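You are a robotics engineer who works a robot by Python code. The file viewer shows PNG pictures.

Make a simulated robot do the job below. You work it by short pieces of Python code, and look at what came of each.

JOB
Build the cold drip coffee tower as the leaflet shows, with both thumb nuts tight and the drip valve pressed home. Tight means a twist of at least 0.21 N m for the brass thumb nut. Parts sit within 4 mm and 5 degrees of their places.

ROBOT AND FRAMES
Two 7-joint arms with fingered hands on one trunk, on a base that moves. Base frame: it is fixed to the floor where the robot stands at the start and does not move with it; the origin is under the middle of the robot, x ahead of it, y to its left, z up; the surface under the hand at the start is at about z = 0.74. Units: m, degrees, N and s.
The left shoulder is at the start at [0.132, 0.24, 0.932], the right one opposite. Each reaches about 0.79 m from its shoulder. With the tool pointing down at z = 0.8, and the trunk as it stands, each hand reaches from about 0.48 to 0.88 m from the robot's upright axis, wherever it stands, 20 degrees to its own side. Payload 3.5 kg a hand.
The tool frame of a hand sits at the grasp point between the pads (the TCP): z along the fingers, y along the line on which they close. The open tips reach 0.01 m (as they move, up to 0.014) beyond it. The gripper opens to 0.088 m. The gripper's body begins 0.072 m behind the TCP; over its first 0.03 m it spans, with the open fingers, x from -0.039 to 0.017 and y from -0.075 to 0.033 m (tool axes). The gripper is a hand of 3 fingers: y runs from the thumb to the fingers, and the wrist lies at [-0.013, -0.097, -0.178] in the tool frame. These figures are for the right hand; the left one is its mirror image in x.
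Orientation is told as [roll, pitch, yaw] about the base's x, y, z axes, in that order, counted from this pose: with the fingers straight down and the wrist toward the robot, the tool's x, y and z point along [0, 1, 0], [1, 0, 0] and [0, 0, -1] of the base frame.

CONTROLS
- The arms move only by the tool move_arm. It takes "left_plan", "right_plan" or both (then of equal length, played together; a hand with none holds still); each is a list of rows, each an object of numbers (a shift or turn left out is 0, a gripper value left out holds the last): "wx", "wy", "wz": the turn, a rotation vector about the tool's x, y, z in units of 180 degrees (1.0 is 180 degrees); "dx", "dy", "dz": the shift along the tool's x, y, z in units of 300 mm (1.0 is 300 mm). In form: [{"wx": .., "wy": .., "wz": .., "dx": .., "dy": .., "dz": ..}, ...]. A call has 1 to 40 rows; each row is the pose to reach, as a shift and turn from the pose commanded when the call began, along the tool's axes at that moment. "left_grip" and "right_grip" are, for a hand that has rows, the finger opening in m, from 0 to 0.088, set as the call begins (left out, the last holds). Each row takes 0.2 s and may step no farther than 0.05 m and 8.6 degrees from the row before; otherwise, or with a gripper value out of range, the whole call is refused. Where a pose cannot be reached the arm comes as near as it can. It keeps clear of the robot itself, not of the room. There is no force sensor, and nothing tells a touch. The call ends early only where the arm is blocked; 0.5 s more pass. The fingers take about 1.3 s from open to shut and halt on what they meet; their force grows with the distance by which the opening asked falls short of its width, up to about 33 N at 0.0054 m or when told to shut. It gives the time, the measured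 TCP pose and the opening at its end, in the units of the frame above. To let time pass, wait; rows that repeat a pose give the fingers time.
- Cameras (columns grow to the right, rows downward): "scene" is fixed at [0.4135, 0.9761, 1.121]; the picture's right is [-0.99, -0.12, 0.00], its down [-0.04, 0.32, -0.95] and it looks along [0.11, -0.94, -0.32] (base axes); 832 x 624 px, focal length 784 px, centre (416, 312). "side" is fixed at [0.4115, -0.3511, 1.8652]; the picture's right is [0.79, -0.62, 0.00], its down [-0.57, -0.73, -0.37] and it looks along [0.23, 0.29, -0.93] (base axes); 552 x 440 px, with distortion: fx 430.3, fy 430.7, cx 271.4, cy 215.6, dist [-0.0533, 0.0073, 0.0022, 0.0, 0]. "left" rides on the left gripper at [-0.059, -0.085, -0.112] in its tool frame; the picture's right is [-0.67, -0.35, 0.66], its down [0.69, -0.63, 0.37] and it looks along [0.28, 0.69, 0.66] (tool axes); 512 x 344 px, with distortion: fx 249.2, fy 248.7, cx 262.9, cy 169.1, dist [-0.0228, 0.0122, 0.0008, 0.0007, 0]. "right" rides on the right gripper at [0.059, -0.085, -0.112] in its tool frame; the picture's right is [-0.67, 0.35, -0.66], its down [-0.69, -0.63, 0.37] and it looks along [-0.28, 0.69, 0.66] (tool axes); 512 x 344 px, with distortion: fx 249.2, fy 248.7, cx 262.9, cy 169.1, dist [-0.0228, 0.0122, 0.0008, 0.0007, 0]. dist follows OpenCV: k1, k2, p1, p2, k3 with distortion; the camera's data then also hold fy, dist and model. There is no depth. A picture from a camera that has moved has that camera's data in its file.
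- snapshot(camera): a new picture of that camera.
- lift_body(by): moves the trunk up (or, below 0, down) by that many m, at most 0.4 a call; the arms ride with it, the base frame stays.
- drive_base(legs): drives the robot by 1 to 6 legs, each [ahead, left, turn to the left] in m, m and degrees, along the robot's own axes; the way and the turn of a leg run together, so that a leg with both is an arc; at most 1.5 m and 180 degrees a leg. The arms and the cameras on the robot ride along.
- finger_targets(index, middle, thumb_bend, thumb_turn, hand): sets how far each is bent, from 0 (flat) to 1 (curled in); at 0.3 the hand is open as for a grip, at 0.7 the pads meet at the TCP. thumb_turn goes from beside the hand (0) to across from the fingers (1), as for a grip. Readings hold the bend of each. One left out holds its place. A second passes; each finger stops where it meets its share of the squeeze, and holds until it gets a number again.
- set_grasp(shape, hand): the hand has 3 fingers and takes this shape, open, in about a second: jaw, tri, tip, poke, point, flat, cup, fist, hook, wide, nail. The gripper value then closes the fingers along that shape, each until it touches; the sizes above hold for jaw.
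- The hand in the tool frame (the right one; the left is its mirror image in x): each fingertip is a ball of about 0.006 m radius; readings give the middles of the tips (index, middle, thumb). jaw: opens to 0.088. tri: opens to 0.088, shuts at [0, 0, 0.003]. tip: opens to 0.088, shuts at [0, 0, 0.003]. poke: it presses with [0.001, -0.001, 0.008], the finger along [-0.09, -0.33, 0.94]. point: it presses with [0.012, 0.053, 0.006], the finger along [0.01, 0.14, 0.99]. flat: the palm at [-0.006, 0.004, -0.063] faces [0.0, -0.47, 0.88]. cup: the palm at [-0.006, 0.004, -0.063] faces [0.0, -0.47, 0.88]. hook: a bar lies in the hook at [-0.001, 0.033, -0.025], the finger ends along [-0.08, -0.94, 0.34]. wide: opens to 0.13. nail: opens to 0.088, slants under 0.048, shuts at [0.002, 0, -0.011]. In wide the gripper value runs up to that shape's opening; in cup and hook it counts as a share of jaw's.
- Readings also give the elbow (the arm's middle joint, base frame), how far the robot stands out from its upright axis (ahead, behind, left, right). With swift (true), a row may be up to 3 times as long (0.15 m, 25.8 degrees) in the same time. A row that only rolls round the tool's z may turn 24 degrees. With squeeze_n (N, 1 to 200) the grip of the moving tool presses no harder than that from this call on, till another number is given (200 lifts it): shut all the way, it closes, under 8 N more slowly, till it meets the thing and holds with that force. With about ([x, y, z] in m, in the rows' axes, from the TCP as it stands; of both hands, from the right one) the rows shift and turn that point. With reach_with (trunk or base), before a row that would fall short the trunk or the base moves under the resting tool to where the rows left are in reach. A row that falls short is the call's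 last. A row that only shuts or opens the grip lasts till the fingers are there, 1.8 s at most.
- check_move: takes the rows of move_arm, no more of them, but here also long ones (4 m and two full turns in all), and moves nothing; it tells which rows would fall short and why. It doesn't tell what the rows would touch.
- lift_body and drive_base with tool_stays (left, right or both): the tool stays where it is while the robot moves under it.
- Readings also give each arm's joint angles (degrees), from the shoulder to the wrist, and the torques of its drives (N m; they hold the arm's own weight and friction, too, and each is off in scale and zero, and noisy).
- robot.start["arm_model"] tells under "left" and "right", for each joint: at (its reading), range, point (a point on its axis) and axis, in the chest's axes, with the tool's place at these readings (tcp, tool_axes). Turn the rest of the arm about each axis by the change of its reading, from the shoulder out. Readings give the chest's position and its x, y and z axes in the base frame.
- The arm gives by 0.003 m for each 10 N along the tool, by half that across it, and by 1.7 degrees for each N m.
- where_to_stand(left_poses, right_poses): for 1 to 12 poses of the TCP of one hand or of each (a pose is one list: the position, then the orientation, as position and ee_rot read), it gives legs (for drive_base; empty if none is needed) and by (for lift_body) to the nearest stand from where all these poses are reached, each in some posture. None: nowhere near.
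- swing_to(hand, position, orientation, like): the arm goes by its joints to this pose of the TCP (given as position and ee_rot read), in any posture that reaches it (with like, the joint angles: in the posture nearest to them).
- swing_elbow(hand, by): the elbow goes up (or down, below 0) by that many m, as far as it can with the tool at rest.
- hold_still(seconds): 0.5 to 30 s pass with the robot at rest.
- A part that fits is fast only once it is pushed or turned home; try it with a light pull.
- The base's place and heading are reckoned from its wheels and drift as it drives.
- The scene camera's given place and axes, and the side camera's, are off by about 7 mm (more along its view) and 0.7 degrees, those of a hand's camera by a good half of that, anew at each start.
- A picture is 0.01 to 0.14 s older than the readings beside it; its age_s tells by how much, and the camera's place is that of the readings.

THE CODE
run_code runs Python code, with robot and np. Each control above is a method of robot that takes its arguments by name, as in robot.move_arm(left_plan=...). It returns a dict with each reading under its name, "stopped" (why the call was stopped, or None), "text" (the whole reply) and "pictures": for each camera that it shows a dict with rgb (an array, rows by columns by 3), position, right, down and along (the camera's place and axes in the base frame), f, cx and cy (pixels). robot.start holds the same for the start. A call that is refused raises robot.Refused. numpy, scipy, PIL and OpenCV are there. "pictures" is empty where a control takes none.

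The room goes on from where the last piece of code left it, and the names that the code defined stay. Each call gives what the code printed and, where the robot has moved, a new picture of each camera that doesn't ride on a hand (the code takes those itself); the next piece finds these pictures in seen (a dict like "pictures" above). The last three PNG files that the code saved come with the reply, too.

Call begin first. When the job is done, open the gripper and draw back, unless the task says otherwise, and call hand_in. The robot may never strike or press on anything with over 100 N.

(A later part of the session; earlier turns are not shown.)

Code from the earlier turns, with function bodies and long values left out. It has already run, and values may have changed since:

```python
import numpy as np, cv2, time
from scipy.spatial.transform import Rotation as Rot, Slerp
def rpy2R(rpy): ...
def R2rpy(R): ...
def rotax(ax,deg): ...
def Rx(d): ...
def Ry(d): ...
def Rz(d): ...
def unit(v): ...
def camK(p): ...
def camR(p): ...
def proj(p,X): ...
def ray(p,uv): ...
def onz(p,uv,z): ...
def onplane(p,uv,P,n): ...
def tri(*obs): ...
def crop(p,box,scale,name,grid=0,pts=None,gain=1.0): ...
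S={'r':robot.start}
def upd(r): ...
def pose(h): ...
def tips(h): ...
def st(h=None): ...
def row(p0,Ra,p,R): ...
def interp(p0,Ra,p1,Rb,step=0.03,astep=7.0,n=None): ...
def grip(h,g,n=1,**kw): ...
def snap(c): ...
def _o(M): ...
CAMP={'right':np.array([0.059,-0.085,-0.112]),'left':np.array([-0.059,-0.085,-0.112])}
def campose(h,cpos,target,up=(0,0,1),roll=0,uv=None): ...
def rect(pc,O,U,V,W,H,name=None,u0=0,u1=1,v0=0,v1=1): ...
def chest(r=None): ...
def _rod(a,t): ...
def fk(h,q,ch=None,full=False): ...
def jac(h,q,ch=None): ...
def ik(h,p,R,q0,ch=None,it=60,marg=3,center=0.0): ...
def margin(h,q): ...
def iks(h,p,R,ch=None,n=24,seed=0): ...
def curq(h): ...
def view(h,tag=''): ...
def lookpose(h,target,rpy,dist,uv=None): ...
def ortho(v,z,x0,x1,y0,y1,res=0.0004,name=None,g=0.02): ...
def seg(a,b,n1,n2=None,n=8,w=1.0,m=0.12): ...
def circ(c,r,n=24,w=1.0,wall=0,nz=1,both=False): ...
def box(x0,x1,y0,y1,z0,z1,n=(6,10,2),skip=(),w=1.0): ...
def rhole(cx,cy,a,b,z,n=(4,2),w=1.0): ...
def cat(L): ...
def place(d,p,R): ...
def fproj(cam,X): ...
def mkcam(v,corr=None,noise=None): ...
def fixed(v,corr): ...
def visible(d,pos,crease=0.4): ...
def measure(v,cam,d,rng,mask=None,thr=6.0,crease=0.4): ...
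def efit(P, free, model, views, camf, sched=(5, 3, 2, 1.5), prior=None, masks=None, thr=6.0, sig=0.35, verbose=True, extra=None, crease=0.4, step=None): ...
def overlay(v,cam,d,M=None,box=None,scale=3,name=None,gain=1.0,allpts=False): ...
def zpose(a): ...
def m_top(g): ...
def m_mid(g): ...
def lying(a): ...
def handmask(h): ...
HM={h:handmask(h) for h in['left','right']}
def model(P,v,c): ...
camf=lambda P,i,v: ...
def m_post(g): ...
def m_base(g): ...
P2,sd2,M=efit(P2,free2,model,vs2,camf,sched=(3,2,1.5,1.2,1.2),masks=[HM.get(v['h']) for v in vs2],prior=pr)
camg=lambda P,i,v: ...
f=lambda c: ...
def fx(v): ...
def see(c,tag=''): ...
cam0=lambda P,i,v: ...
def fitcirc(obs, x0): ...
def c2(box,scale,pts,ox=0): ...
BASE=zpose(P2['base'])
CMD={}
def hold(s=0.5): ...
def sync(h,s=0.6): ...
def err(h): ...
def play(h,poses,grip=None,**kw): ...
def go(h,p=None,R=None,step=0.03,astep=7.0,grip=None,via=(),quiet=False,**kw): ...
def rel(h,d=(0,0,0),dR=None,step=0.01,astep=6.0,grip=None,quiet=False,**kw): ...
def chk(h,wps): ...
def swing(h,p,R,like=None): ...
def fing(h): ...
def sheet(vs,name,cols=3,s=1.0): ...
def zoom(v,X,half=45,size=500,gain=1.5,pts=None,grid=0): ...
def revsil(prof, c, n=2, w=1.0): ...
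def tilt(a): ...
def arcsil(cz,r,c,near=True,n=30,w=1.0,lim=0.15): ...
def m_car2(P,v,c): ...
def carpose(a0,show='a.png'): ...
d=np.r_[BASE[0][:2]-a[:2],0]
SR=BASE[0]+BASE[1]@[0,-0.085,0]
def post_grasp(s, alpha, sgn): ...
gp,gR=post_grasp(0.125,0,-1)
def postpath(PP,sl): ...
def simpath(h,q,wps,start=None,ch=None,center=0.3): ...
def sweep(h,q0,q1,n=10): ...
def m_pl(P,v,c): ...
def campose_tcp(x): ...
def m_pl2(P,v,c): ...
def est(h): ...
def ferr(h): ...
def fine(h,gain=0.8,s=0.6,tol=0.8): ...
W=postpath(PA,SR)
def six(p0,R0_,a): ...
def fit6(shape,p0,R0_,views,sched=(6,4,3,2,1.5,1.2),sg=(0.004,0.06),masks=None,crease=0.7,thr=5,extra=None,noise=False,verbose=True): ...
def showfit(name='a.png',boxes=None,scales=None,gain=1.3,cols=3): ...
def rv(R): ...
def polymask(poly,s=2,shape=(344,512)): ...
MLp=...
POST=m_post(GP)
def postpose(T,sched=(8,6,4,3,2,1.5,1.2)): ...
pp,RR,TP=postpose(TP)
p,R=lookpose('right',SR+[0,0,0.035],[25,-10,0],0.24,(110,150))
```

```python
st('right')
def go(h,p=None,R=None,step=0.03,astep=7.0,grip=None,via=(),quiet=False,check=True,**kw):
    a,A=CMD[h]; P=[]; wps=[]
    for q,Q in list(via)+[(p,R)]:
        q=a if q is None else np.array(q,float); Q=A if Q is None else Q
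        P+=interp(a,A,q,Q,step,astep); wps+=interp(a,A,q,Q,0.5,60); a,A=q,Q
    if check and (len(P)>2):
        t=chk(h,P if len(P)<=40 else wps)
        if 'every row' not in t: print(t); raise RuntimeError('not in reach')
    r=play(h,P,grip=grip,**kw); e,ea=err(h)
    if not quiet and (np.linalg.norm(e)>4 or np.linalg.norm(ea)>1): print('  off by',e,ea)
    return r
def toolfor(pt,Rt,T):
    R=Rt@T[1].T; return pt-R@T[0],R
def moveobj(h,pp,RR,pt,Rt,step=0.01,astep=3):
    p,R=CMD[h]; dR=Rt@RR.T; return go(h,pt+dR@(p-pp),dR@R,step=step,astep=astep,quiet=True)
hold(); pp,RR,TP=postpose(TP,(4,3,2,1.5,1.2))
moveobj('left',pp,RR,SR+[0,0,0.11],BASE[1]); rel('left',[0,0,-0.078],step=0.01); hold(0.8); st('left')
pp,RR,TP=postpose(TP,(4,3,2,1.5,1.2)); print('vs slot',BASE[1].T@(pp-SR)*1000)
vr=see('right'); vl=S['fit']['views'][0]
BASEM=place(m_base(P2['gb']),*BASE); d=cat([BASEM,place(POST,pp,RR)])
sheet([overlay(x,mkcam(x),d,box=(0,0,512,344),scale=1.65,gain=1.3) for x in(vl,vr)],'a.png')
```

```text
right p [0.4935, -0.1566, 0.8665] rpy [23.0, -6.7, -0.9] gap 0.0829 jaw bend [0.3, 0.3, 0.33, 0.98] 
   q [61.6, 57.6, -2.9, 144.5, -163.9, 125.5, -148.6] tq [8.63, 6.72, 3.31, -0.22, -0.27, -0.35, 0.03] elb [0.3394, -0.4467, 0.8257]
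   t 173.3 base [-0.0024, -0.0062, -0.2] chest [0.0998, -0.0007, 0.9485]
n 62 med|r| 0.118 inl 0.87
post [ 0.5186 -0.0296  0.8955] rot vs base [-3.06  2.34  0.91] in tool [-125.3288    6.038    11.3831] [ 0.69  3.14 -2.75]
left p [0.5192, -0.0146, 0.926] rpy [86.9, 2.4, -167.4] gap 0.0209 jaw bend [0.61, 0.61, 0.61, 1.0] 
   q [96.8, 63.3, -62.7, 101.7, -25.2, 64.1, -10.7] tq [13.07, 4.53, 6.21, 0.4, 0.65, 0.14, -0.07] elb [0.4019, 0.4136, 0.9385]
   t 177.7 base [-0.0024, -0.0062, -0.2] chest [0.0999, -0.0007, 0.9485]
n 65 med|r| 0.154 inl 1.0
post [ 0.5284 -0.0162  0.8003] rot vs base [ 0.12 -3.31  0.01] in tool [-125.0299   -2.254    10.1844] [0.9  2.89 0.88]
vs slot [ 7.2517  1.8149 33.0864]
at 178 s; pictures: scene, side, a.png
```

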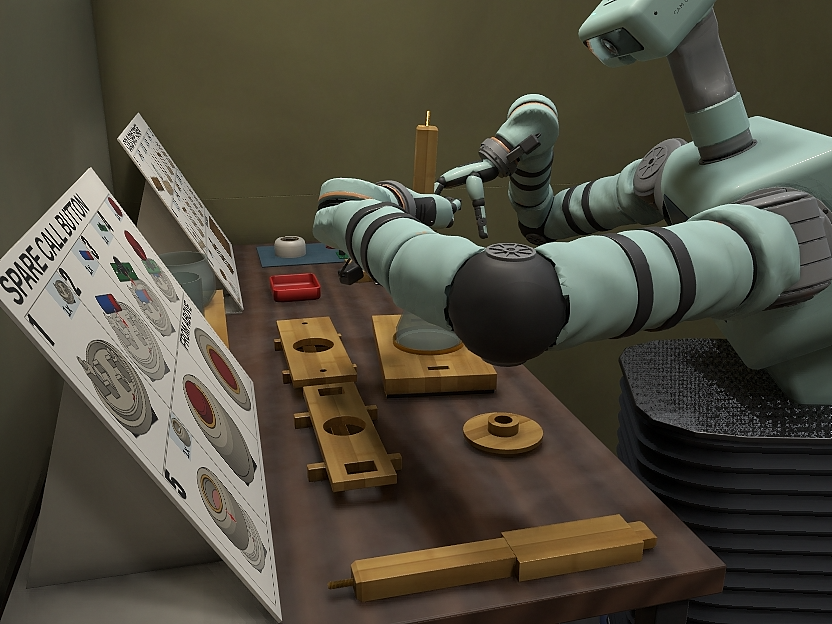

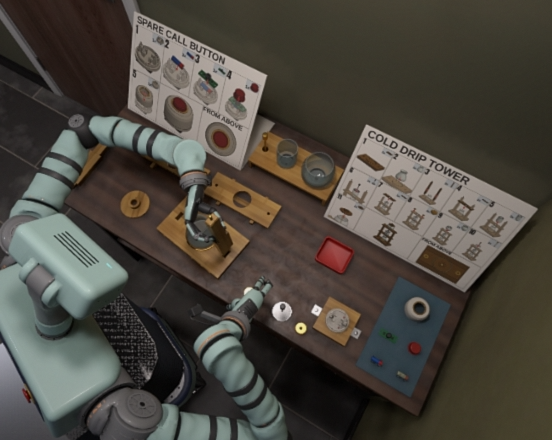

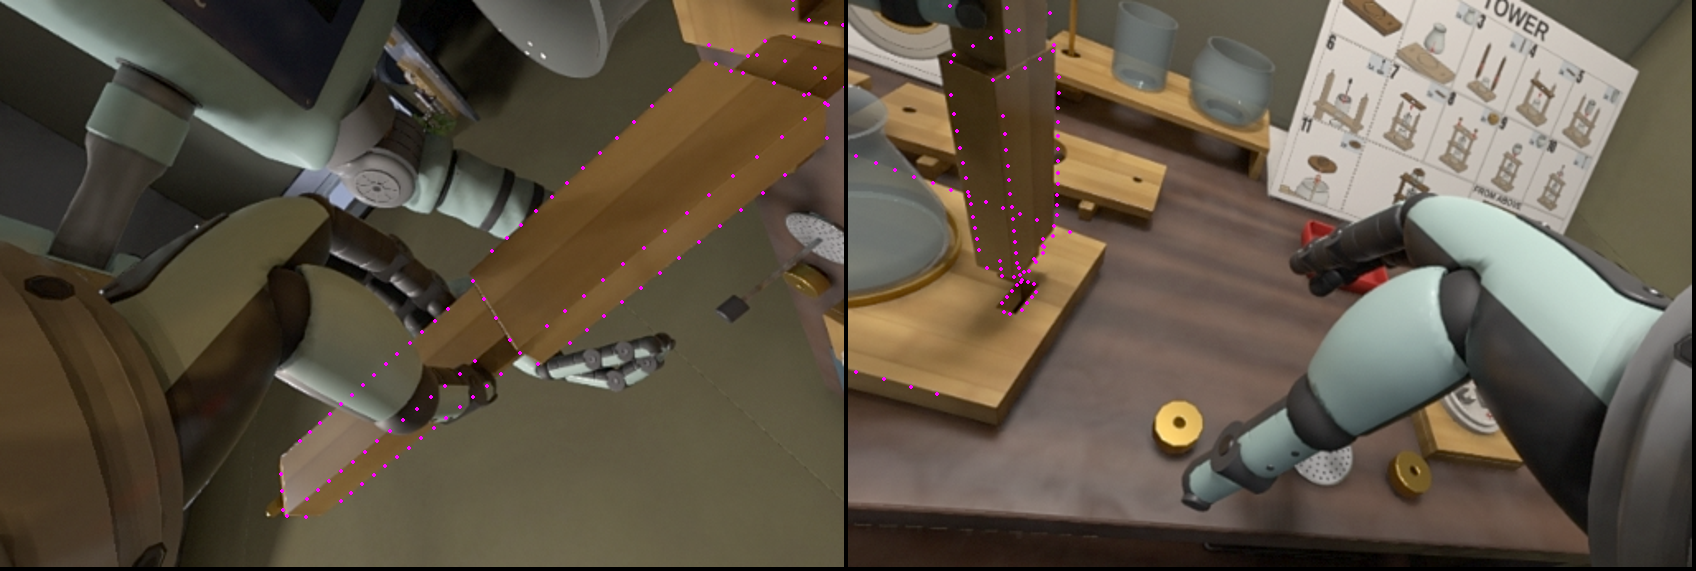

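```python
for i in range(6):
    hold(0.5+0.13*i); fing('left'); pp,RR,TP=postpose(TP,(6,4,3,2,1.5,1.2))
```

```text
gap 0.0213 bend [0.61, 0.61, 0.61, 1.0] tips [[-0.0053, 0.0157, 0.0028], [0.0081, 0.017, 0.0024], [-0.0001, -0.0166, 0.002]]
n 62 med|r| 0.161 inl 0.98
post [ 0.5269 -0.0167  0.7998] rot vs base [-0.02 -2.54 -0.18] in tool [-125.4662   -0.6423   10.4972] [0.7  3.03 0.12]
  gap 0.0205 bend [0.61, 0.61, 0.61, 1.0] tips [[-0.0033, 0.0161, 0.0028], [0.0074, 0.0169, 0.0032], [0.0005, -0.0161, 0.0025]]
n 60 med|r| 0.168 inl 0.98
post [ 0.524  -0.0145  0.7999] rot vs base [ 1.36 -1.56  0.31] in tool [-125.3643    1.6768    7.6895] [ 1.14  1.65 -0.88]
  gap 0.0212 bend [0.61, 0.61, 0.61, 1.0] tips [[-0.0043, 0.016, 0.0029], [0.0092, 0.0165, 0.0024], [0.0005, -0.0161, 0.0025]]
n 59 med|r| 0.092 inl 1.0
post [ 0.526  -0.0148  0.7999] rot vs base [ 0.98 -2.43  0.19] in tool [-125.4256   -0.2234    8.3791] [ 1.05  2.04 -0.  ]
  gap 0.0209 bend [0.61, 0.61, 0.61, 1.0] tips [[-0.0043, 0.016, 0.0029], [0.0092, 0.0165, 0.0024], [0.0005, -0.0161, 0.0025]]
n 60 med|r| 0.118 inl 0.97
post [ 0.5265 -0.0148  0.7999] rot vs base [ 0.94 -2.66  0.11] in tool [-125.4661   -0.6709    8.4655] [0.97 2.07 0.23]
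  gap 0.0208 bend [0.61, 0.61, 0.61, 1.0] tips [[-0.0043, 0.016, 0.0029], [0.0092, 0.0165, 0.0024], [0.0005, -0.0161, 0.0025]]
n 60 med|r| 0.099 inl 0.98
post [ 0.5277 -0.0147  0.8001] rot vs base [ 0.9  -3.19 -0.01] in tool [-125.2703   -1.8809    8.6284] [0.87 2.1  0.76]
  gap 0.0208 bend [0.61, 0.6, 0.61, 1.0] tips [[-0.0066, 0.0159, 0.0031], [0.0092, 0.0165, 0.0024], [0.0005, -0.0161, 0.0025]]
n 74 med|r| 0.139 inl 0.99
post [ 0.5309 -0.0162  0.8   ] rot vs base [-0.12 -4.45  0.12] in tool [-125.3437   -4.6759   10.8105] [1.05 3.12 2.02]
at 183 s; pictures: scene, side
```

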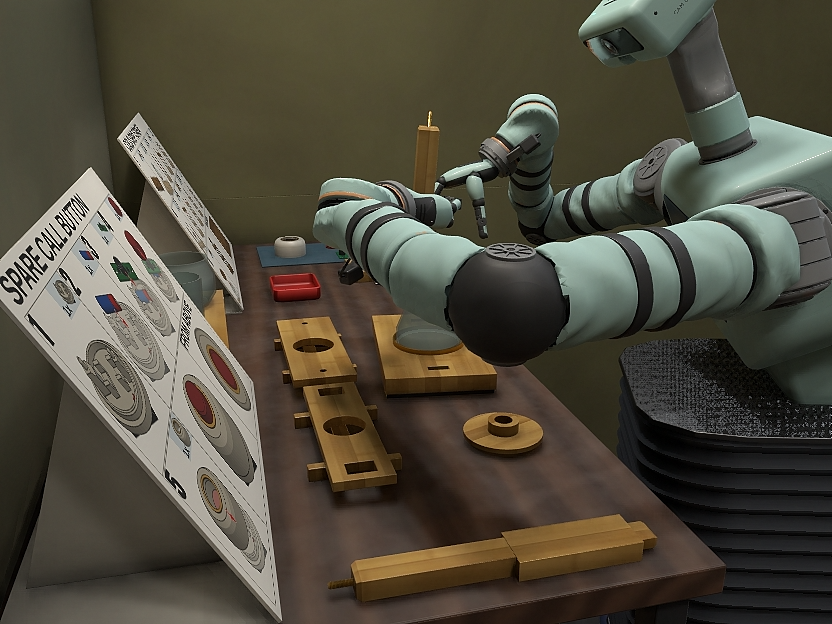

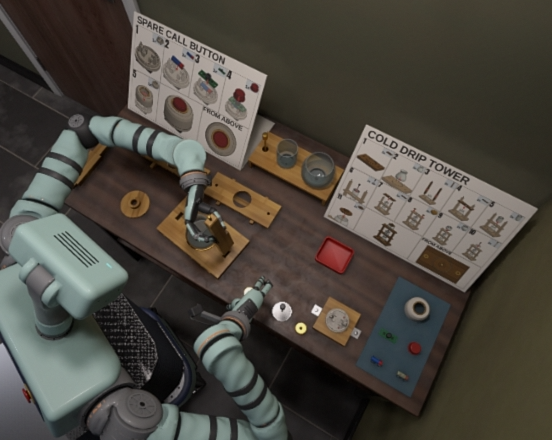

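```python
upd(robot.move_arm(left_plan=[{'dx':0.0}]*4,squeeze_n=200))
def watch(n=6):
    global TP,pp,RR
    for i in range(n):
        hold(0.6); pe,Re,v=est('left')
        pp,RR=fit6(POST,pe+Re@TP[0],Re@TP[1],[v],masks=[MLp],sched=(7,5,3,2,1.5,1.2),verbose=False); TP=(Re.T@(pp-pe),Re.T@RR)
        print('gap',S['r']['left_finger_gap'],'tenon vs slot',np.round(BASE[1].T@(pp+RR@[0,0,-0.018]-SLOT)*1000,1),'rot',rv(BASE[1].T@RR),'tool',np.round(TP[0]*1000,1),rv(TP[1]@gR))
SLOT=SR; watch(8)
```

```text
gap 0.0208 tenon vs slot [ 9.   2.2 14.5] rot [ 0.3  -3.57  0.34] tool [-125.7   -2.8    9.9] [1.24 2.7  1.14]
gap 0.0207 tenon vs slot [ 7.8  2.6 14.2] rot [ 0.52 -3.11  0.38] tool [-125.9   -1.7    9.7] [1.26 2.48 0.68]
gap 0.0204 tenon vs slot [ 6.9  2.4 14.3] rot [ 0.48 -2.74 -0.12] tool [-125.9   -1.     9.9] [0.75 2.53 0.32]
gap 0.0215 tenon vs slot [ 0.5  2.4 13.9] rot [ 0.3  -0.35  0.25] tool [-125.9    4.7    9.9] [ 1.07  2.72 -2.08]
gap 0.02 tenon vs slot [ 0.5  3.8 14.3] rot [ 0.97 -0.41  0.53] tool [-125.6    4.7    8.7] [ 1.33  2.05 -2.04]
gap 0.0206 tenon vs slot [ 5.9  1.5 14.6] rot [ 0.12 -2.48  0.48] tool [-125.4   -0.1   10.6] [1.35 2.89 0.04]
gap 0.0214 tenon vs slot [ 8.1  3.5 14.7] rot [ 0.78 -3.33  0.05] tool [-125.5   -1.9    8.8] [0.93 2.22 0.9 ]
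gap 0.0208 tenon vs slot [ 9.9  3.8 14.7] rot [ 0.89 -4.01 -0.04] tool [-125.6   -3.6    8.5] [0.86 2.11 1.58]
at 188 s; pictures: scene, side
```

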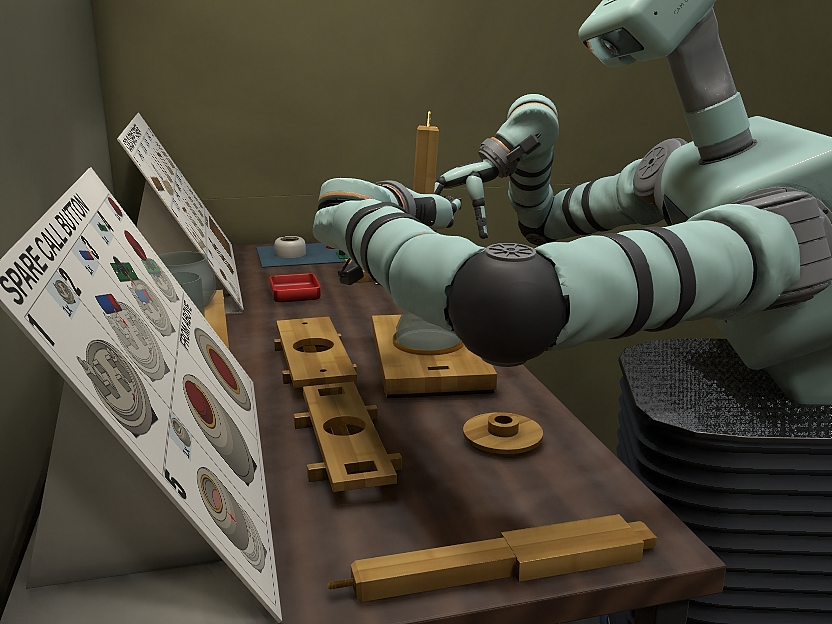

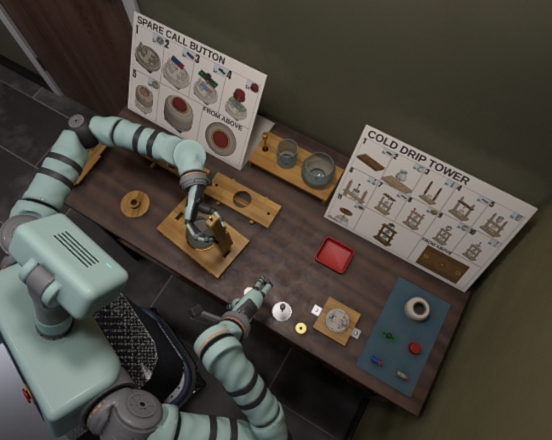

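```python
hold(0.5); L=[]
for i in range(16):
    r=robot.snapshot(camera='left'); x=dict(r['pictures']['left']); x['h']='left'; L.append((r.get('taken'),r['text'],fx(x)))
hold(0.5); print(S['r']['t']); print(L[0][1])
pe,Re,v=est('left')
for t,tx,v in L:
    pp,RR=fit6(POST,pe+Re@TP[0],Re@TP[1],[v],masks=[MLp],sched=(9,7,5,3,2,1.5,1.2),verbose=False)
    print(t,v['age_s'],np.round(BASE[1].T@(pp+RR@[0,0,-0.018]-SLOT)*1000,1))
```

```text
189.3
taken
 0.022 [ 4.5  2.8 15. ]
 0.022 [ 4.5  2.8 15. ]
 0.022 [ 4.5  2.8 15. ]
 0.022 [ 4.5  2.8 15. ]
 0.022 [ 4.5  2.8 15. ]
 0.022 [ 4.5  2.8 15. ]
 0.022 [ 4.5  2.8 15. ]
 0.022 [ 4.5  2.8 15. ]
 0.022 [ 4.5  2.8 15. ]
 0.022 [ 4.5  2.8 15. ]
 0.022 [ 4.5  2.8 15. ]
 0.022 [ 4.5  2.8 15. ]
 0.022 [ 4.5  2.8 15. ]
 0.022 [ 4.5  2.8 15. ]
 0.022 [ 4.5  2.9 15. ]
 0.022 [ 4.5  2.8 15. ]
at 189 s; pictures: scene, side
```

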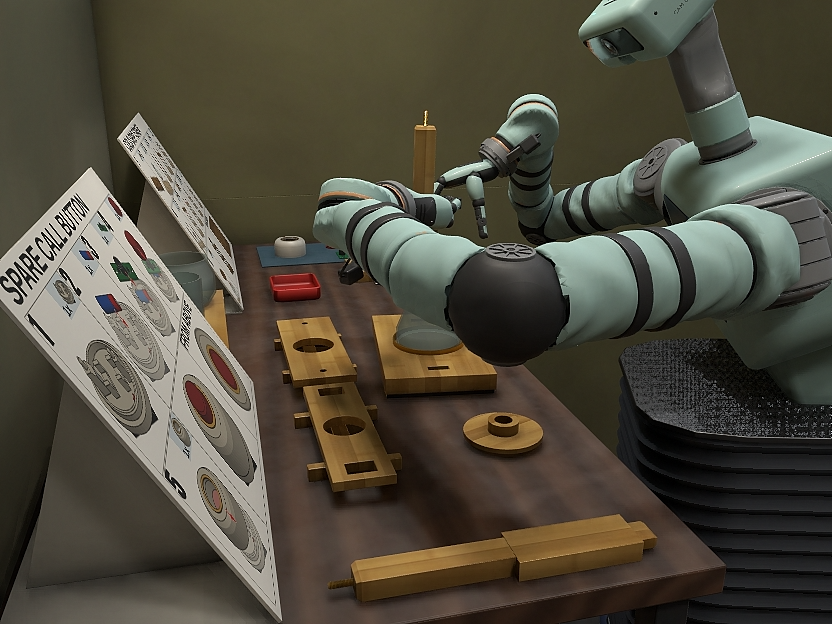

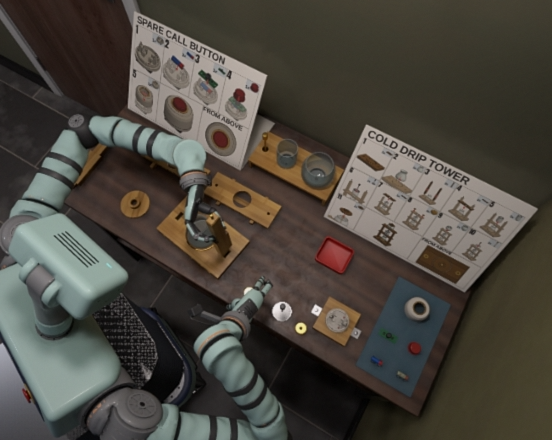

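```python
Rmean=BASE[1]@Rot.from_rotvec(np.radians([0.55,-2.55,0.2])).as_matrix(); pmean=SLOT+BASE[1]@[0.0061,0.0027,0.0145]+Rmean@[0,0,0.018]
moveobj('left',pmean,Rmean,SLOT+[0,0,0.018+0.003],BASE[1],step=0.004)
def watch(n=6,dt=0.6):
    global TP,pp,RR
    out=[]
    for i in range(n):
        if dt: hold(dt)
        pe,Re,v=est('left')
        pp,RR=fit6(POST,pe+Re@TP[0],Re@TP[1],[v],masks=[MLp],sched=(7,5,3,2,1.5,1.2),verbose=False); TP=(Re.T@(pp-pe),Re.T@RR)
        t=BASE[1].T@(pp+RR@[0,0,-0.018]-SLOT)*1000; out.append(np.r_[t,rv(BASE[1].T@RR)])
        print('gap',S['r']['left_finger_gap'],'tenon',np.round(t,1),'rot',rv(BASE[1].T@RR),'tool',np.round(TP[0]*1000,1),rv(TP[1]@gR),'dz',round((pe-CMD['left'][0])[2]*1000,1))
    return np.array(out)
o=watch(6); print(o.mean(0))
vr=see('right'); d=cat([BASEM,place(POST,pp,RR)]); u=proj(vr,SLOT)[0]
bx=(u[0]-50,u[1]-60,u[0]+50,u[1]+30)
sheet([overlay(vr,mkcam(vr),d,box=bx,scale=7,gain=1.3),crop(vr,bx,7,None,gain=1.3)],'a.png')
```

```text
gap 0.0211 tenon [-0.8  3.2  3.5] rot [0.56 0.5  0.33] tool [-124.8    1.1    8.8] [ 1.18  2.33 -0.47] dz -1.4
gap 0.0214 tenon [1.7 3.2 3.6] rot [ 0.49 -0.49  0.49] tool [-124.6   -1.1    8.8] [1.37 2.39 0.52] dz -1.4
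gap 0.0208 tenon [2.7 2.2 3.4] rot [ 0.17 -0.94  0.8 ] tool [-124.8   -2.     9.7] [1.7  2.71 0.97] dz -1.4
gap 0.0209 tenon [4.8 3.1 3.4] rot [ 0.49 -1.62  0.62] tool [-124.9   -3.8    8.9] [1.52 2.39 1.64] dz -1.4
gap 0.0209 tenon [2.5 4.5 3.6] rot [ 1.09 -0.83  0.92] tool [-124.7   -1.9    7.7] [1.8  1.79 0.84] dz -1.4
gap 0.0209 tenon [2.5 4.5 3.6] rot [ 1.08 -0.8   0.93] tool [-124.7   -1.8    7.7] [1.81 1.8  0.81] dz -1.4
[ 2.2265  3.4458  3.5196  0.6467 -0.6967  0.6817]
at 194 s; pictures: scene, side, a.png
```

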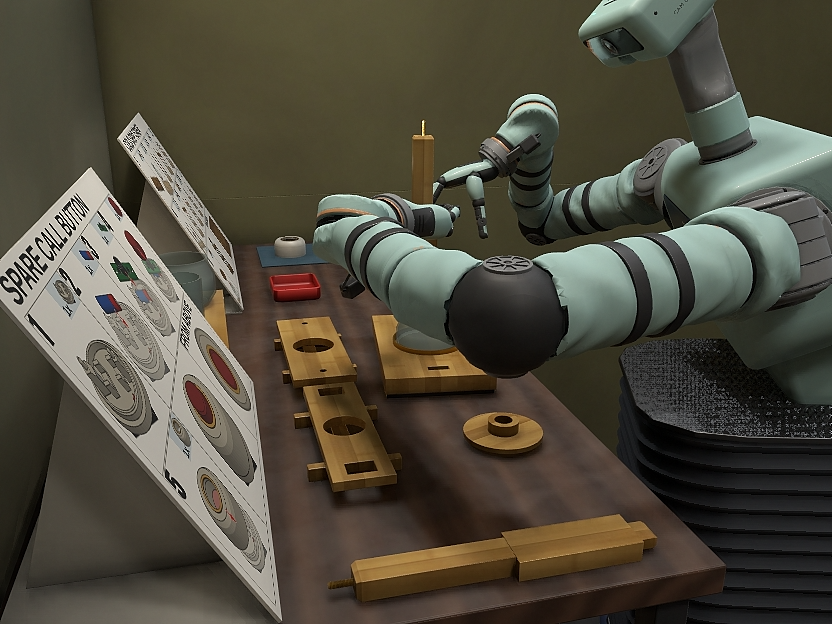

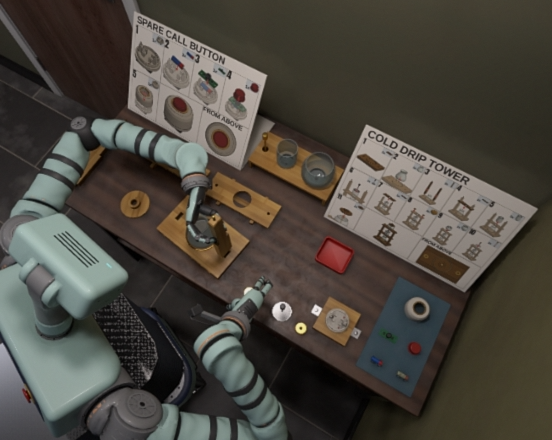

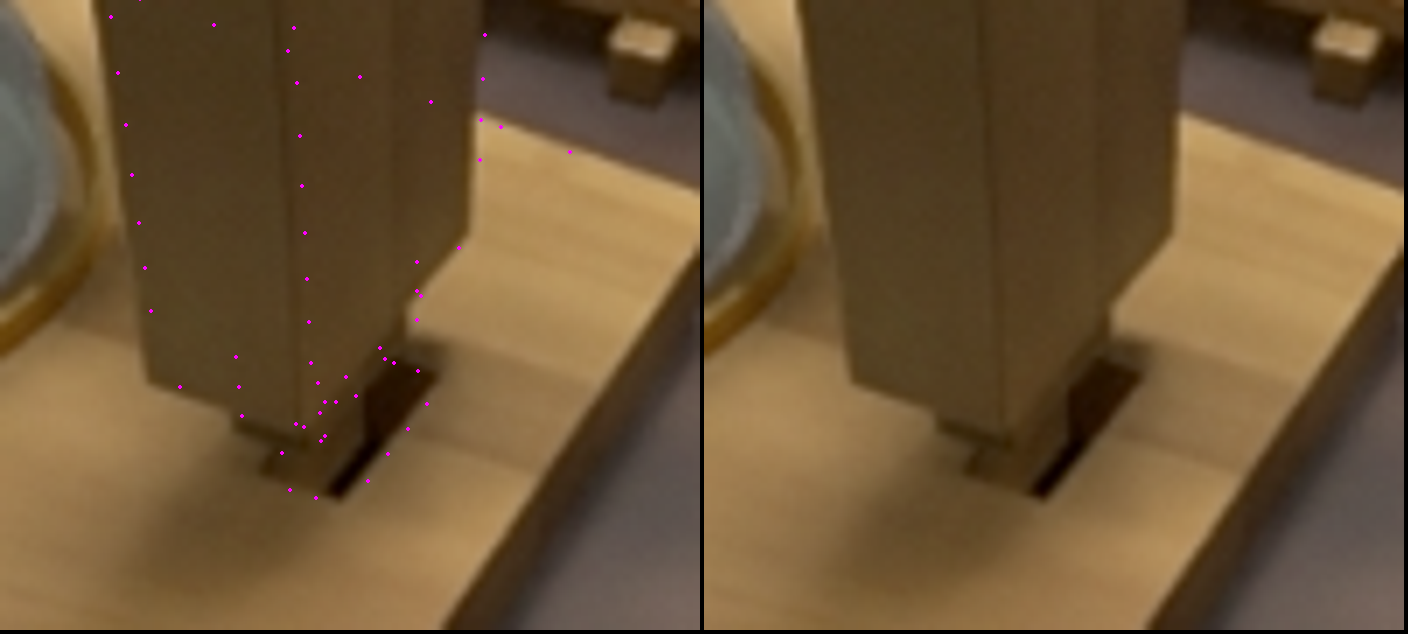

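```python
m=o.mean(0)
for k in range(3):
    rel('left',BASE[1]@np.array([-m[0],-m[1],2.0-m[2]])/1000*np.array([1,1,1]),quiet=True)
    o=watch(4); m=o.mean(0); print('mean',m,ferr('left'))
    if abs(m[0])<1.3 and abs(m[1])<0.7: break
```

```text
gap 0.0209 tenon [ 1.6 -0.   3.7] rot [ 0.91 -0.84  0.6 ] tool [-124.6   -2.     8.1] [1.49 1.89 0.86] dz 0.1
gap 0.0209 tenon [ 1.6 -0.   3.7] rot [ 0.91 -0.83  0.59] tool [-124.6   -2.1    8. ] [1.49 1.9  0.85] dz 0.1
gap 0.0209 tenon [-0.8 -0.7  3.6] rot [0.66 0.11 0.44] tool [-124.6    0.     8.7] [ 1.32  2.15 -0.09] dz 0.1
gap 0.0211 tenon [-2.  -1.2  3.5] rot [0.45 0.64 0.27] tool [-124.7    1.1    9.1] [ 1.13  2.36 -0.61] dz 0.1
mean [ 0.1074 -0.4887  3.6341  0.7325 -0.23    0.475 ] (array([0.8, 0.8, 0.1]), array([ 0.35, -0.08,  0.28]))
at 197 s; pictures: scene, side
```

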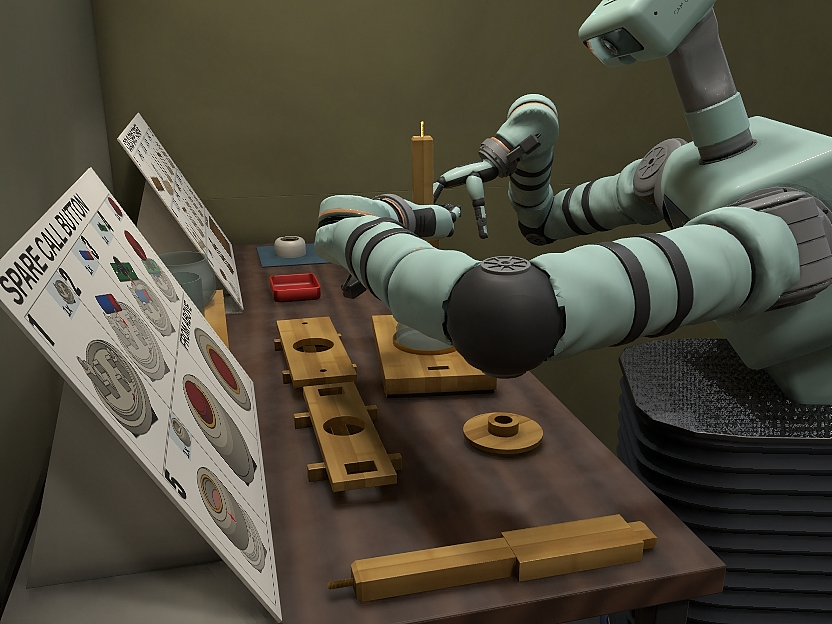

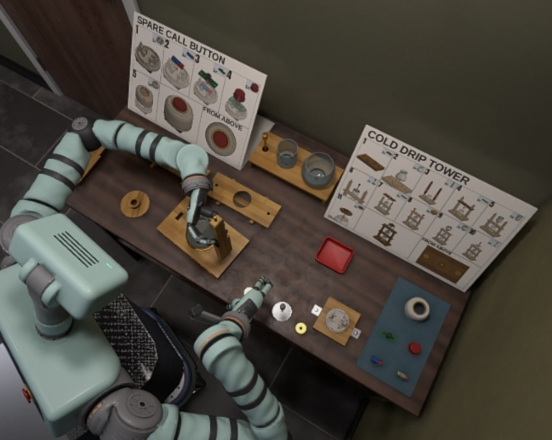

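```python
rel('left',[0,0,-0.007],step=0.002,quiet=True); o=watch(3)
def slotpic(name='a.png'):
    vr=see('right'); u=proj(vr,SLOT)[0]; bx=(u[0]-50,u[1]-60,u[0]+50,u[1]+30); vl=see('left')
    sheet([crop(vr,bx,6,None,gain=1.3),crop(vl,(380,0,512,110),5,None,gain=1.5)],name)
slotpic()
```

```text
gap 0.0208 tenon [-1.9 -2.6 -0. ] rot [0.31 0.44 0.26] tool [-123.     0.9    9.2] [ 1.17  2.33 -0.43] dz 1.9
gap 0.0208 tenon [-1.9 -2.6  0. ] rot [0.33 0.43 0.27] tool [-123.     0.8    9.2] [ 1.18  2.32 -0.42] dz 1.9
gap 0.0208 tenon [-1.9 -2.5 -0. ] rot [0.34 0.44 0.3 ] tool [-123.     0.8    9.1] [ 1.21  2.31 -0.43] dz 1.9
at 200 s; pictures: scene, side, a.png
```

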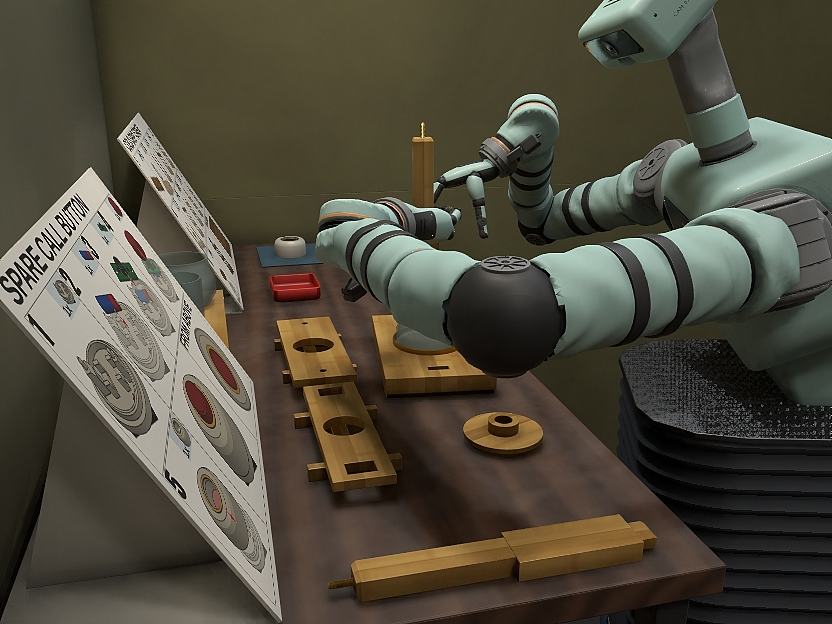

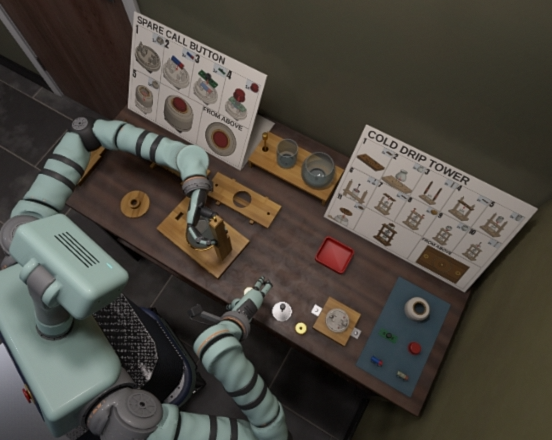

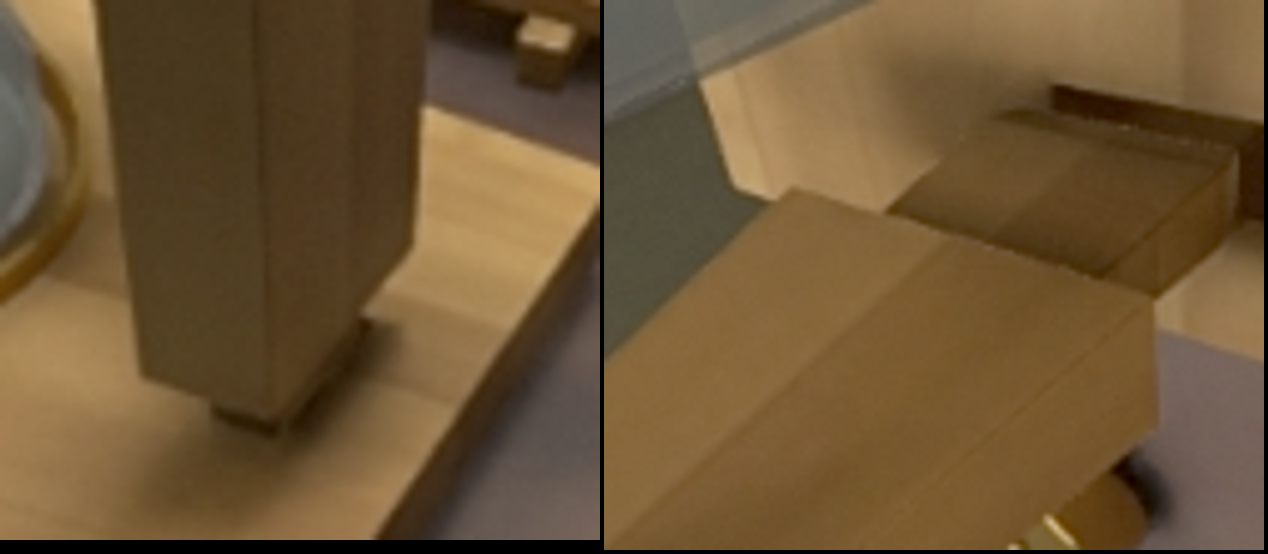

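```python
def hullmask(v,boxes,grow=2):
    H,Wd=v['rgb'].shape[:2]; m=np.zeros((H,Wd),np.uint8)
    for X in boxes:
        cam=mkcam(v); X=X[((X-cam[0])@cam[1][:,2])>0.02]
        if len(X)<3: continue
        uv=fproj(cam,X); cv2.fillConvexPoly(m,cv2.convexHull(np.clip(uv,-3000,3000).round().astype(np.int32)),1)
    return cv2.dilate(m,np.ones((2*grow+1,2*grow+1)))>0
def corners(x0,x1,y0,y1,z0,z1,p,R,n=4): return np.array([[x,y,z] for x in(x0,x1) for y in(y0,y1) for z in np.linspace(z0,z1,n)])@R.T+p
def postboxes(p,R): return [corners(-.02,.02,-.009,.009,0,.104,p,R),corners(-.013,.013,-.009,.009,.104,.229,p,R),corners(-.012,.012,-.005,.005,-.018,0,p,R)]
def cyl(r0,r1,z0,z1,p): return np.array([[r*np.cos(t),r*np.sin(t),z] for r,z in((r0,z0),(r1,z1)) for t in np.arange(16)*np.pi/8])+p
CARB=[cyl(.046,.046,0,.015,BASE[0]),cyl(.042,.028,.015,.078,BASE[0])]
def basedense():
    L,Wd,H,sy,sa,sb=P2['gb'][:6]
    return cat(box(-Wd/2,Wd/2,-L/2,L/2,-H,0,(26,44,0),skip=('z-',))+rhole(0,sy,sa,sb,0,(10,4))+rhole(0,-sy,sa,sb,0,(10,4)))
BASED=basedense()
def relfit(v,other,mask,sg=(0.001,0.002),sched=(3,2,1.5,1.2),verbose=False,thr=5):
    # correct the view's pose against a known model
    mod=lambda P,v,c: other
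    mod.static=True
    Q,sd,M=efit({'n#0':np.zeros(6)},{'n#0':[sg[0]]*3+[sg[1]]*3},mod,[v],cam0,sched=sched,masks=[mask],verbose=verbose,crease=0.7,thr=thr)
    o=fixed(v,Q['n#0']); o['corr']=Q['n#0']; o['nfit']=len(M[0][0]); return o
def measpost(useR=True,show=True):
    global pp,RR,TP
    pe,Re,vl=est('left'); pp,RR=fit6(POST,pe+Re@TP[0],Re@TP[1],[vl],masks=[MLp],sched=(7,5,3,2,1.5,1.2),verbose=False); TP=(Re.T@(pp-pe),Re.T@RR)
    oc=postboxes(pp,RR)+CARB+OCC; Bm=place(BASED,*BASE)
    vs_=[relfit(vl,Bm,hullmask(vl,oc)|MLp,sg=(0.0015,0.002),sched=(6,4,3,2,1.5))]; ms=[MLp]
    if useR:
        vr=see('right'); vs_.append(relfit(vr,Bm,hullmask(vr,oc)|HM['right'])); ms.append(HM['right'])
    Pm=dict(POST); Pm['w']=POST['w']*((POST['X']@RR.T+pp)[:,2]>BASE[0][2]+0.001)
    pp,RR=fit6(Pm,pp,RR,vs_,masks=ms,sched=(4,3,2,1.5,1.2),verbose=False,extra=None)
    t=BASE[1].T@(pp+RR@[0,0,-0.018]-SLOT)*1000
    print('tenon',np.round(t,1),'rot',rv(BASE[1].T@RR),'tool',np.round(TP[0]*1000,1),'corr',[(np.round(x['corr'][:3]*1000,1),x['nfit']) for x in vs_])
    if show:
        d=cat([Bm,place(POST,pp,RR)]); ims=[overlay(vs_[0],mkcam(vs_[0]),d,box=(380,0,512,110),scale=5,gain=1.5)]
        if useR: u=proj(vr,SLOT)[0]; ims.append(overlay(vs_[1],mkcam(vs_[1]),d,box=(u[0]-50,u[1]-60,u[0]+50,u[1]+30),scale=6,gain=1.3))
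        sheet(ims,'a.png')
    return np.r_[t,rv(BASE[1].T@RR)]
OCC=[]
measpost(False,False); measpost();
```

```text
tenon [-1.9 -1.8 -0.5] rot [0.33 0.43 0.2 ] tool [-123.     0.8    9.2] corr [(array([-0.1, -0.7, -0.7]), 6)]
tenon [-2.  -1.8 -0.5] rot [0.33 0.45 0.43] tool [-123.     0.9    9.2] corr [(array([-0.2, -0.7, -0.7]), 11), (array([-0.2,  0.3,  0.2]), 16)]
at 200 s; pictures: a.png
```

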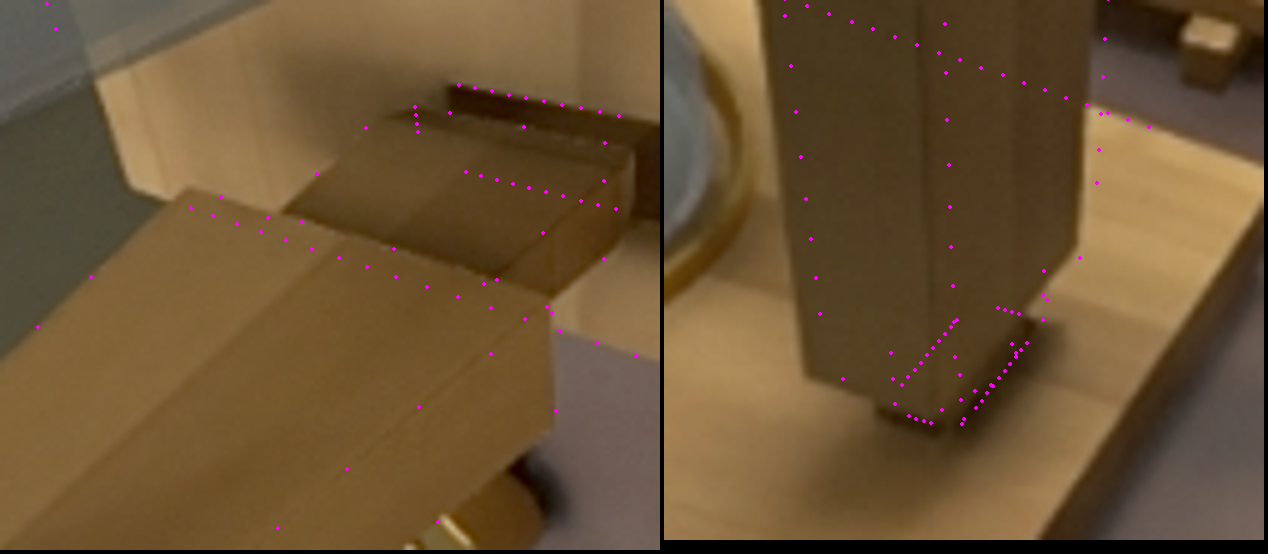

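```python
def occl(d,v,mask):
    H,Wd=mask.shape; uv=fproj(mkcam(v),d['X']); o=dict(d)
    o['w']=d['w']*(~mask[np.clip(uv[:,1].round().astype(int),0,H-1),np.clip(uv[:,0].round().astype(int),0,Wd-1)]); return o
BIAS={'left':np.zeros(6),'right':np.zeros(6)}
def jointfit(shape,p0,R0_,views,fixedm,occf,masks,sched=(7,5,4,3,2,1.5,1.2),sgv=(0.003,0.003),sg=(0.006,0.06),keep=None,thr=5,crease=0.7,verbose=False):
    PP=dict(a=np.zeros(6)); fr=dict(a=[sg[0]]*3+[sg[1]]*3 if len(sg)==2 else sg)
    for i,v in enumerate(views):
        hand=v['h'] in('left','right'); PP[f'n#{i}']=np.zeros(6); fr[f'n#{i}']=[sgv[0]]*3+[sgv[1]]*3 if hand else [0.0005]*3+[0.0005]*3
    pr={k:x.copy() for k,x in PP.items()}
    for part in (sched[:len(sched)//2],sched[len(sched)//2:]):
        p,R=six(p0,R0_,PP['a']); FM={}
        for i,v in enumerate(views):
            vv=fixed(v,PP[f'n#{i}']); FM[id(v)]=occl(fixedm,vv,hullmask(vv,occf(p,R),3))
        def mod(P,v,c):
            p,R=six(p0,R0_,P['a']); d=place(shape(R.T@(c-p)) if callable(shape) else shape,p,R)
            if keep is not None: d['w']=d['w']*keep(d['X'])
            return cat([d,FM[id(v)]])
        PP,sd,M=efit(PP,fr,mod,views,cam0,sched=part,masks=masks,crease=crease,thr=thr,verbose=verbose,prior=pr)
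    S['fit']=dict(Q=PP,sd=sd,mod=mod,views=views,M=M); return six(p0,R0_,PP['a'])
def measpost(show=True):
    global pp,RR,TP
    pe,Re,vl=est('left'); pp,RR=fit6(POST,pe+Re@TP[0],Re@TP[1],[vl],masks=[MLp],sched=(7,5,3,2,1.5,1.2),verbose=False); TP=(Re.T@(pp-pe),Re.T@RR)
    vr=see('right'); C=camR(vl); vl2=fixed(vl,np.r_[C.T@LB,0,0,0])
    pp,RR=jointfit(POST,pp+LB,RR,[vl2,vr],place(BASED,*BASE),lambda p,R: postboxes(p,R)+CARB+OCC,[MLp,HM['right']],keep=lambda X:X[:,2]>BASE[0][2]+0.001,sgv=(0.0015,0.003),sched=(4,3,2.5,2,1.5,1.2))
    t=BASE[1].T@(pp+RR@[0,0,-0.018]-SLOT)*1000; Q=S['fit']['Q']; S['lb']=LB+C@Q['n#0'][:3]
    print('tenon',np.round(t,1),'rot',rv(BASE[1].T@RR),'tool',np.round(TP[0]*1000,1),'corrL',np.round(S['lb']*1000,1),np.round(Q['n#0'][3:]*1000,1),'corrR',np.round(camR(vr)@Q['n#1'][:3]*1000,1),'sd',np.round(S['fit']['sd']['a'][:3]*1000,1))
    if show:
        u=proj(vr,SLOT)[0]; showfit(boxes=[(380,0,512,110),(u[0]-70,u[1]-70,u[0]+70,u[1]+80)],scales=[5,5],gain=1.4)
    return np.r_[t,rv(BASE[1].T@RR)]
LB=BASE[1]@np.array([-0.003,0.001,0]); measpost();
```

```text
tenon [-4.7 -0.9  0.1] rot [0.51 0.41 0.18] tool [-123.     0.9    9.2] corrL [-3.   0.7  0.2] [ 0.3  0.5 -1.5] corrR [ 0.   0.1 -0.9] sd [0.6 0.8 0.6]
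at 200 s; pictures: a.png
```

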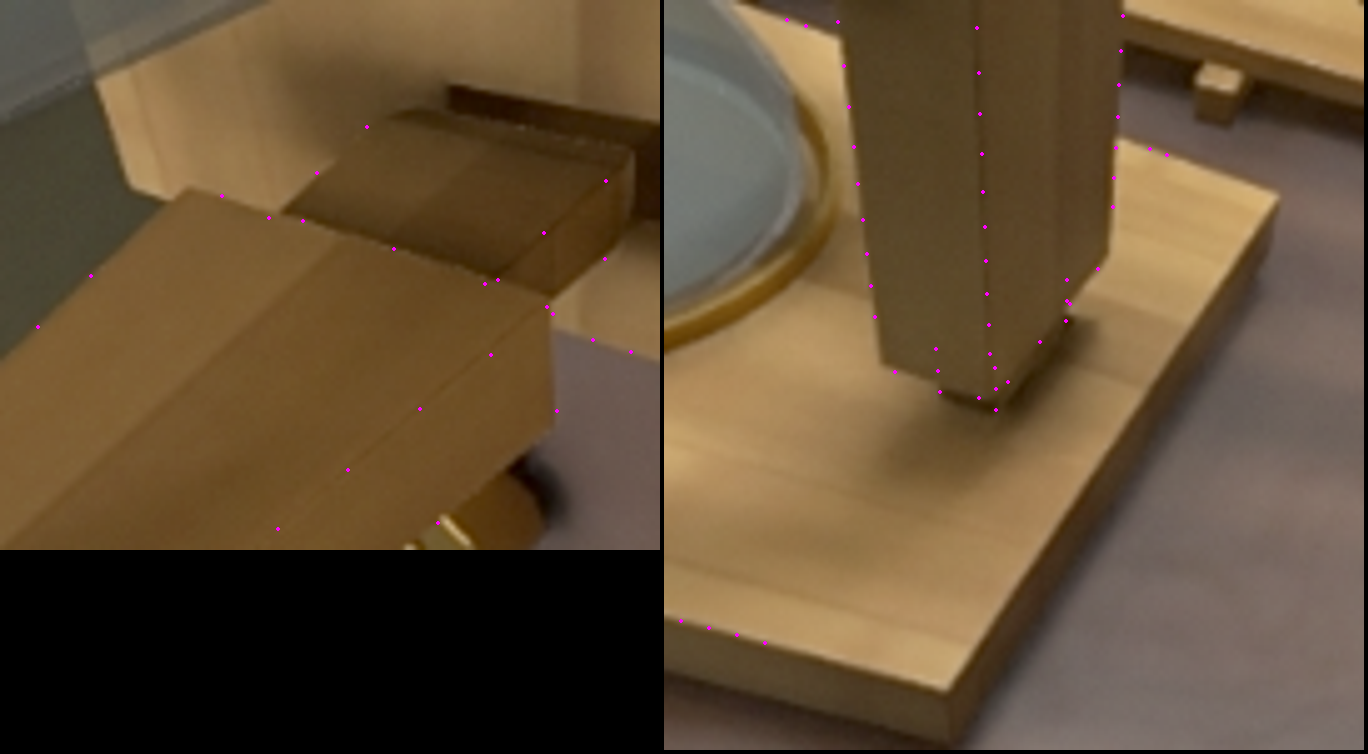

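```python
def visible(d,pos,crease=0.4):
    u=pos-d['X']; u/=np.linalg.norm(u,axis=1,keepdims=True)
    a=(d['N1']*u).sum(1); b=(d['N2']*u).sum(1)
    sil=((a>0.06)&(b<0.0))|((b>0.06)&(a<0.0))
    cr=(a>0.12)&(b>0.12)
    return np.where(d['k']==1,(a>0.12)*1.0,np.where(d['k']==2,1.0,sil*1.0+cr*crease))*d['w']
rel('left',[0,0,0.0055],step=0.003,quiet=True); rel('left',BASE[1]@[0.003,0,0],quiet=True)
o=[]
for i in range(5): hold(0.6); o.append(measpost(i==4))
print(np.mean(o,0))
```

```text
tenon [-2.5 -1.4  0.3] rot [0.41 1.08 0.04] tool [-124.7    2.3    9.7] corrL [-2.3  0.9 -1.1] [ 0.6  1.1 -2.1] corrR [-0.1  0.1 -1.2] sd [0.4 0.3 0.3]
tenon [-2.5 -1.4  0.2] rot [0.4  1.08 0.03] tool [-124.8    2.3    9.7] corrL [-2.3  1.  -1.1] [ 0.5  1.  -2. ] corrR [-0.1  0.1 -1.3] sd [0.4 0.3 0.3]
tenon [ 0.4 -1.5  0.5] rot [ 0.4  -0.08  0.01] tool [-124.4   -0.2    9.8] corrL [-2.3  0.9 -1. ] [ 0.4  1.3 -1.9] corrR [-0.1  0.  -0.9] sd [0.4 0.3 0.3]
tenon [ 0.4 -1.5  0.5] rot [ 0.39 -0.07 -0.03] tool [-124.4   -0.3    9.8] corrL [-2.3  0.9 -1.1] [ 0.5  1.3 -2. ] corrR [-0.1 -0.  -1. ] sd [0.4 0.3 0.3]
tenon [ 0.4 -1.5  0.4] rot [ 0.42 -0.09 -0.04] tool [-124.4   -0.3    9.8] corrL [-2.4  0.9 -1. ] [ 0.6  1.4 -2.1] corrR [-0.1  0.  -0.9] sd [0.4 0.3 0.3]
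[-0.769  -1.4565  0.3759  0.404   0.384   0.002 ]
at 204 s; pictures: scene, side, a.png
```

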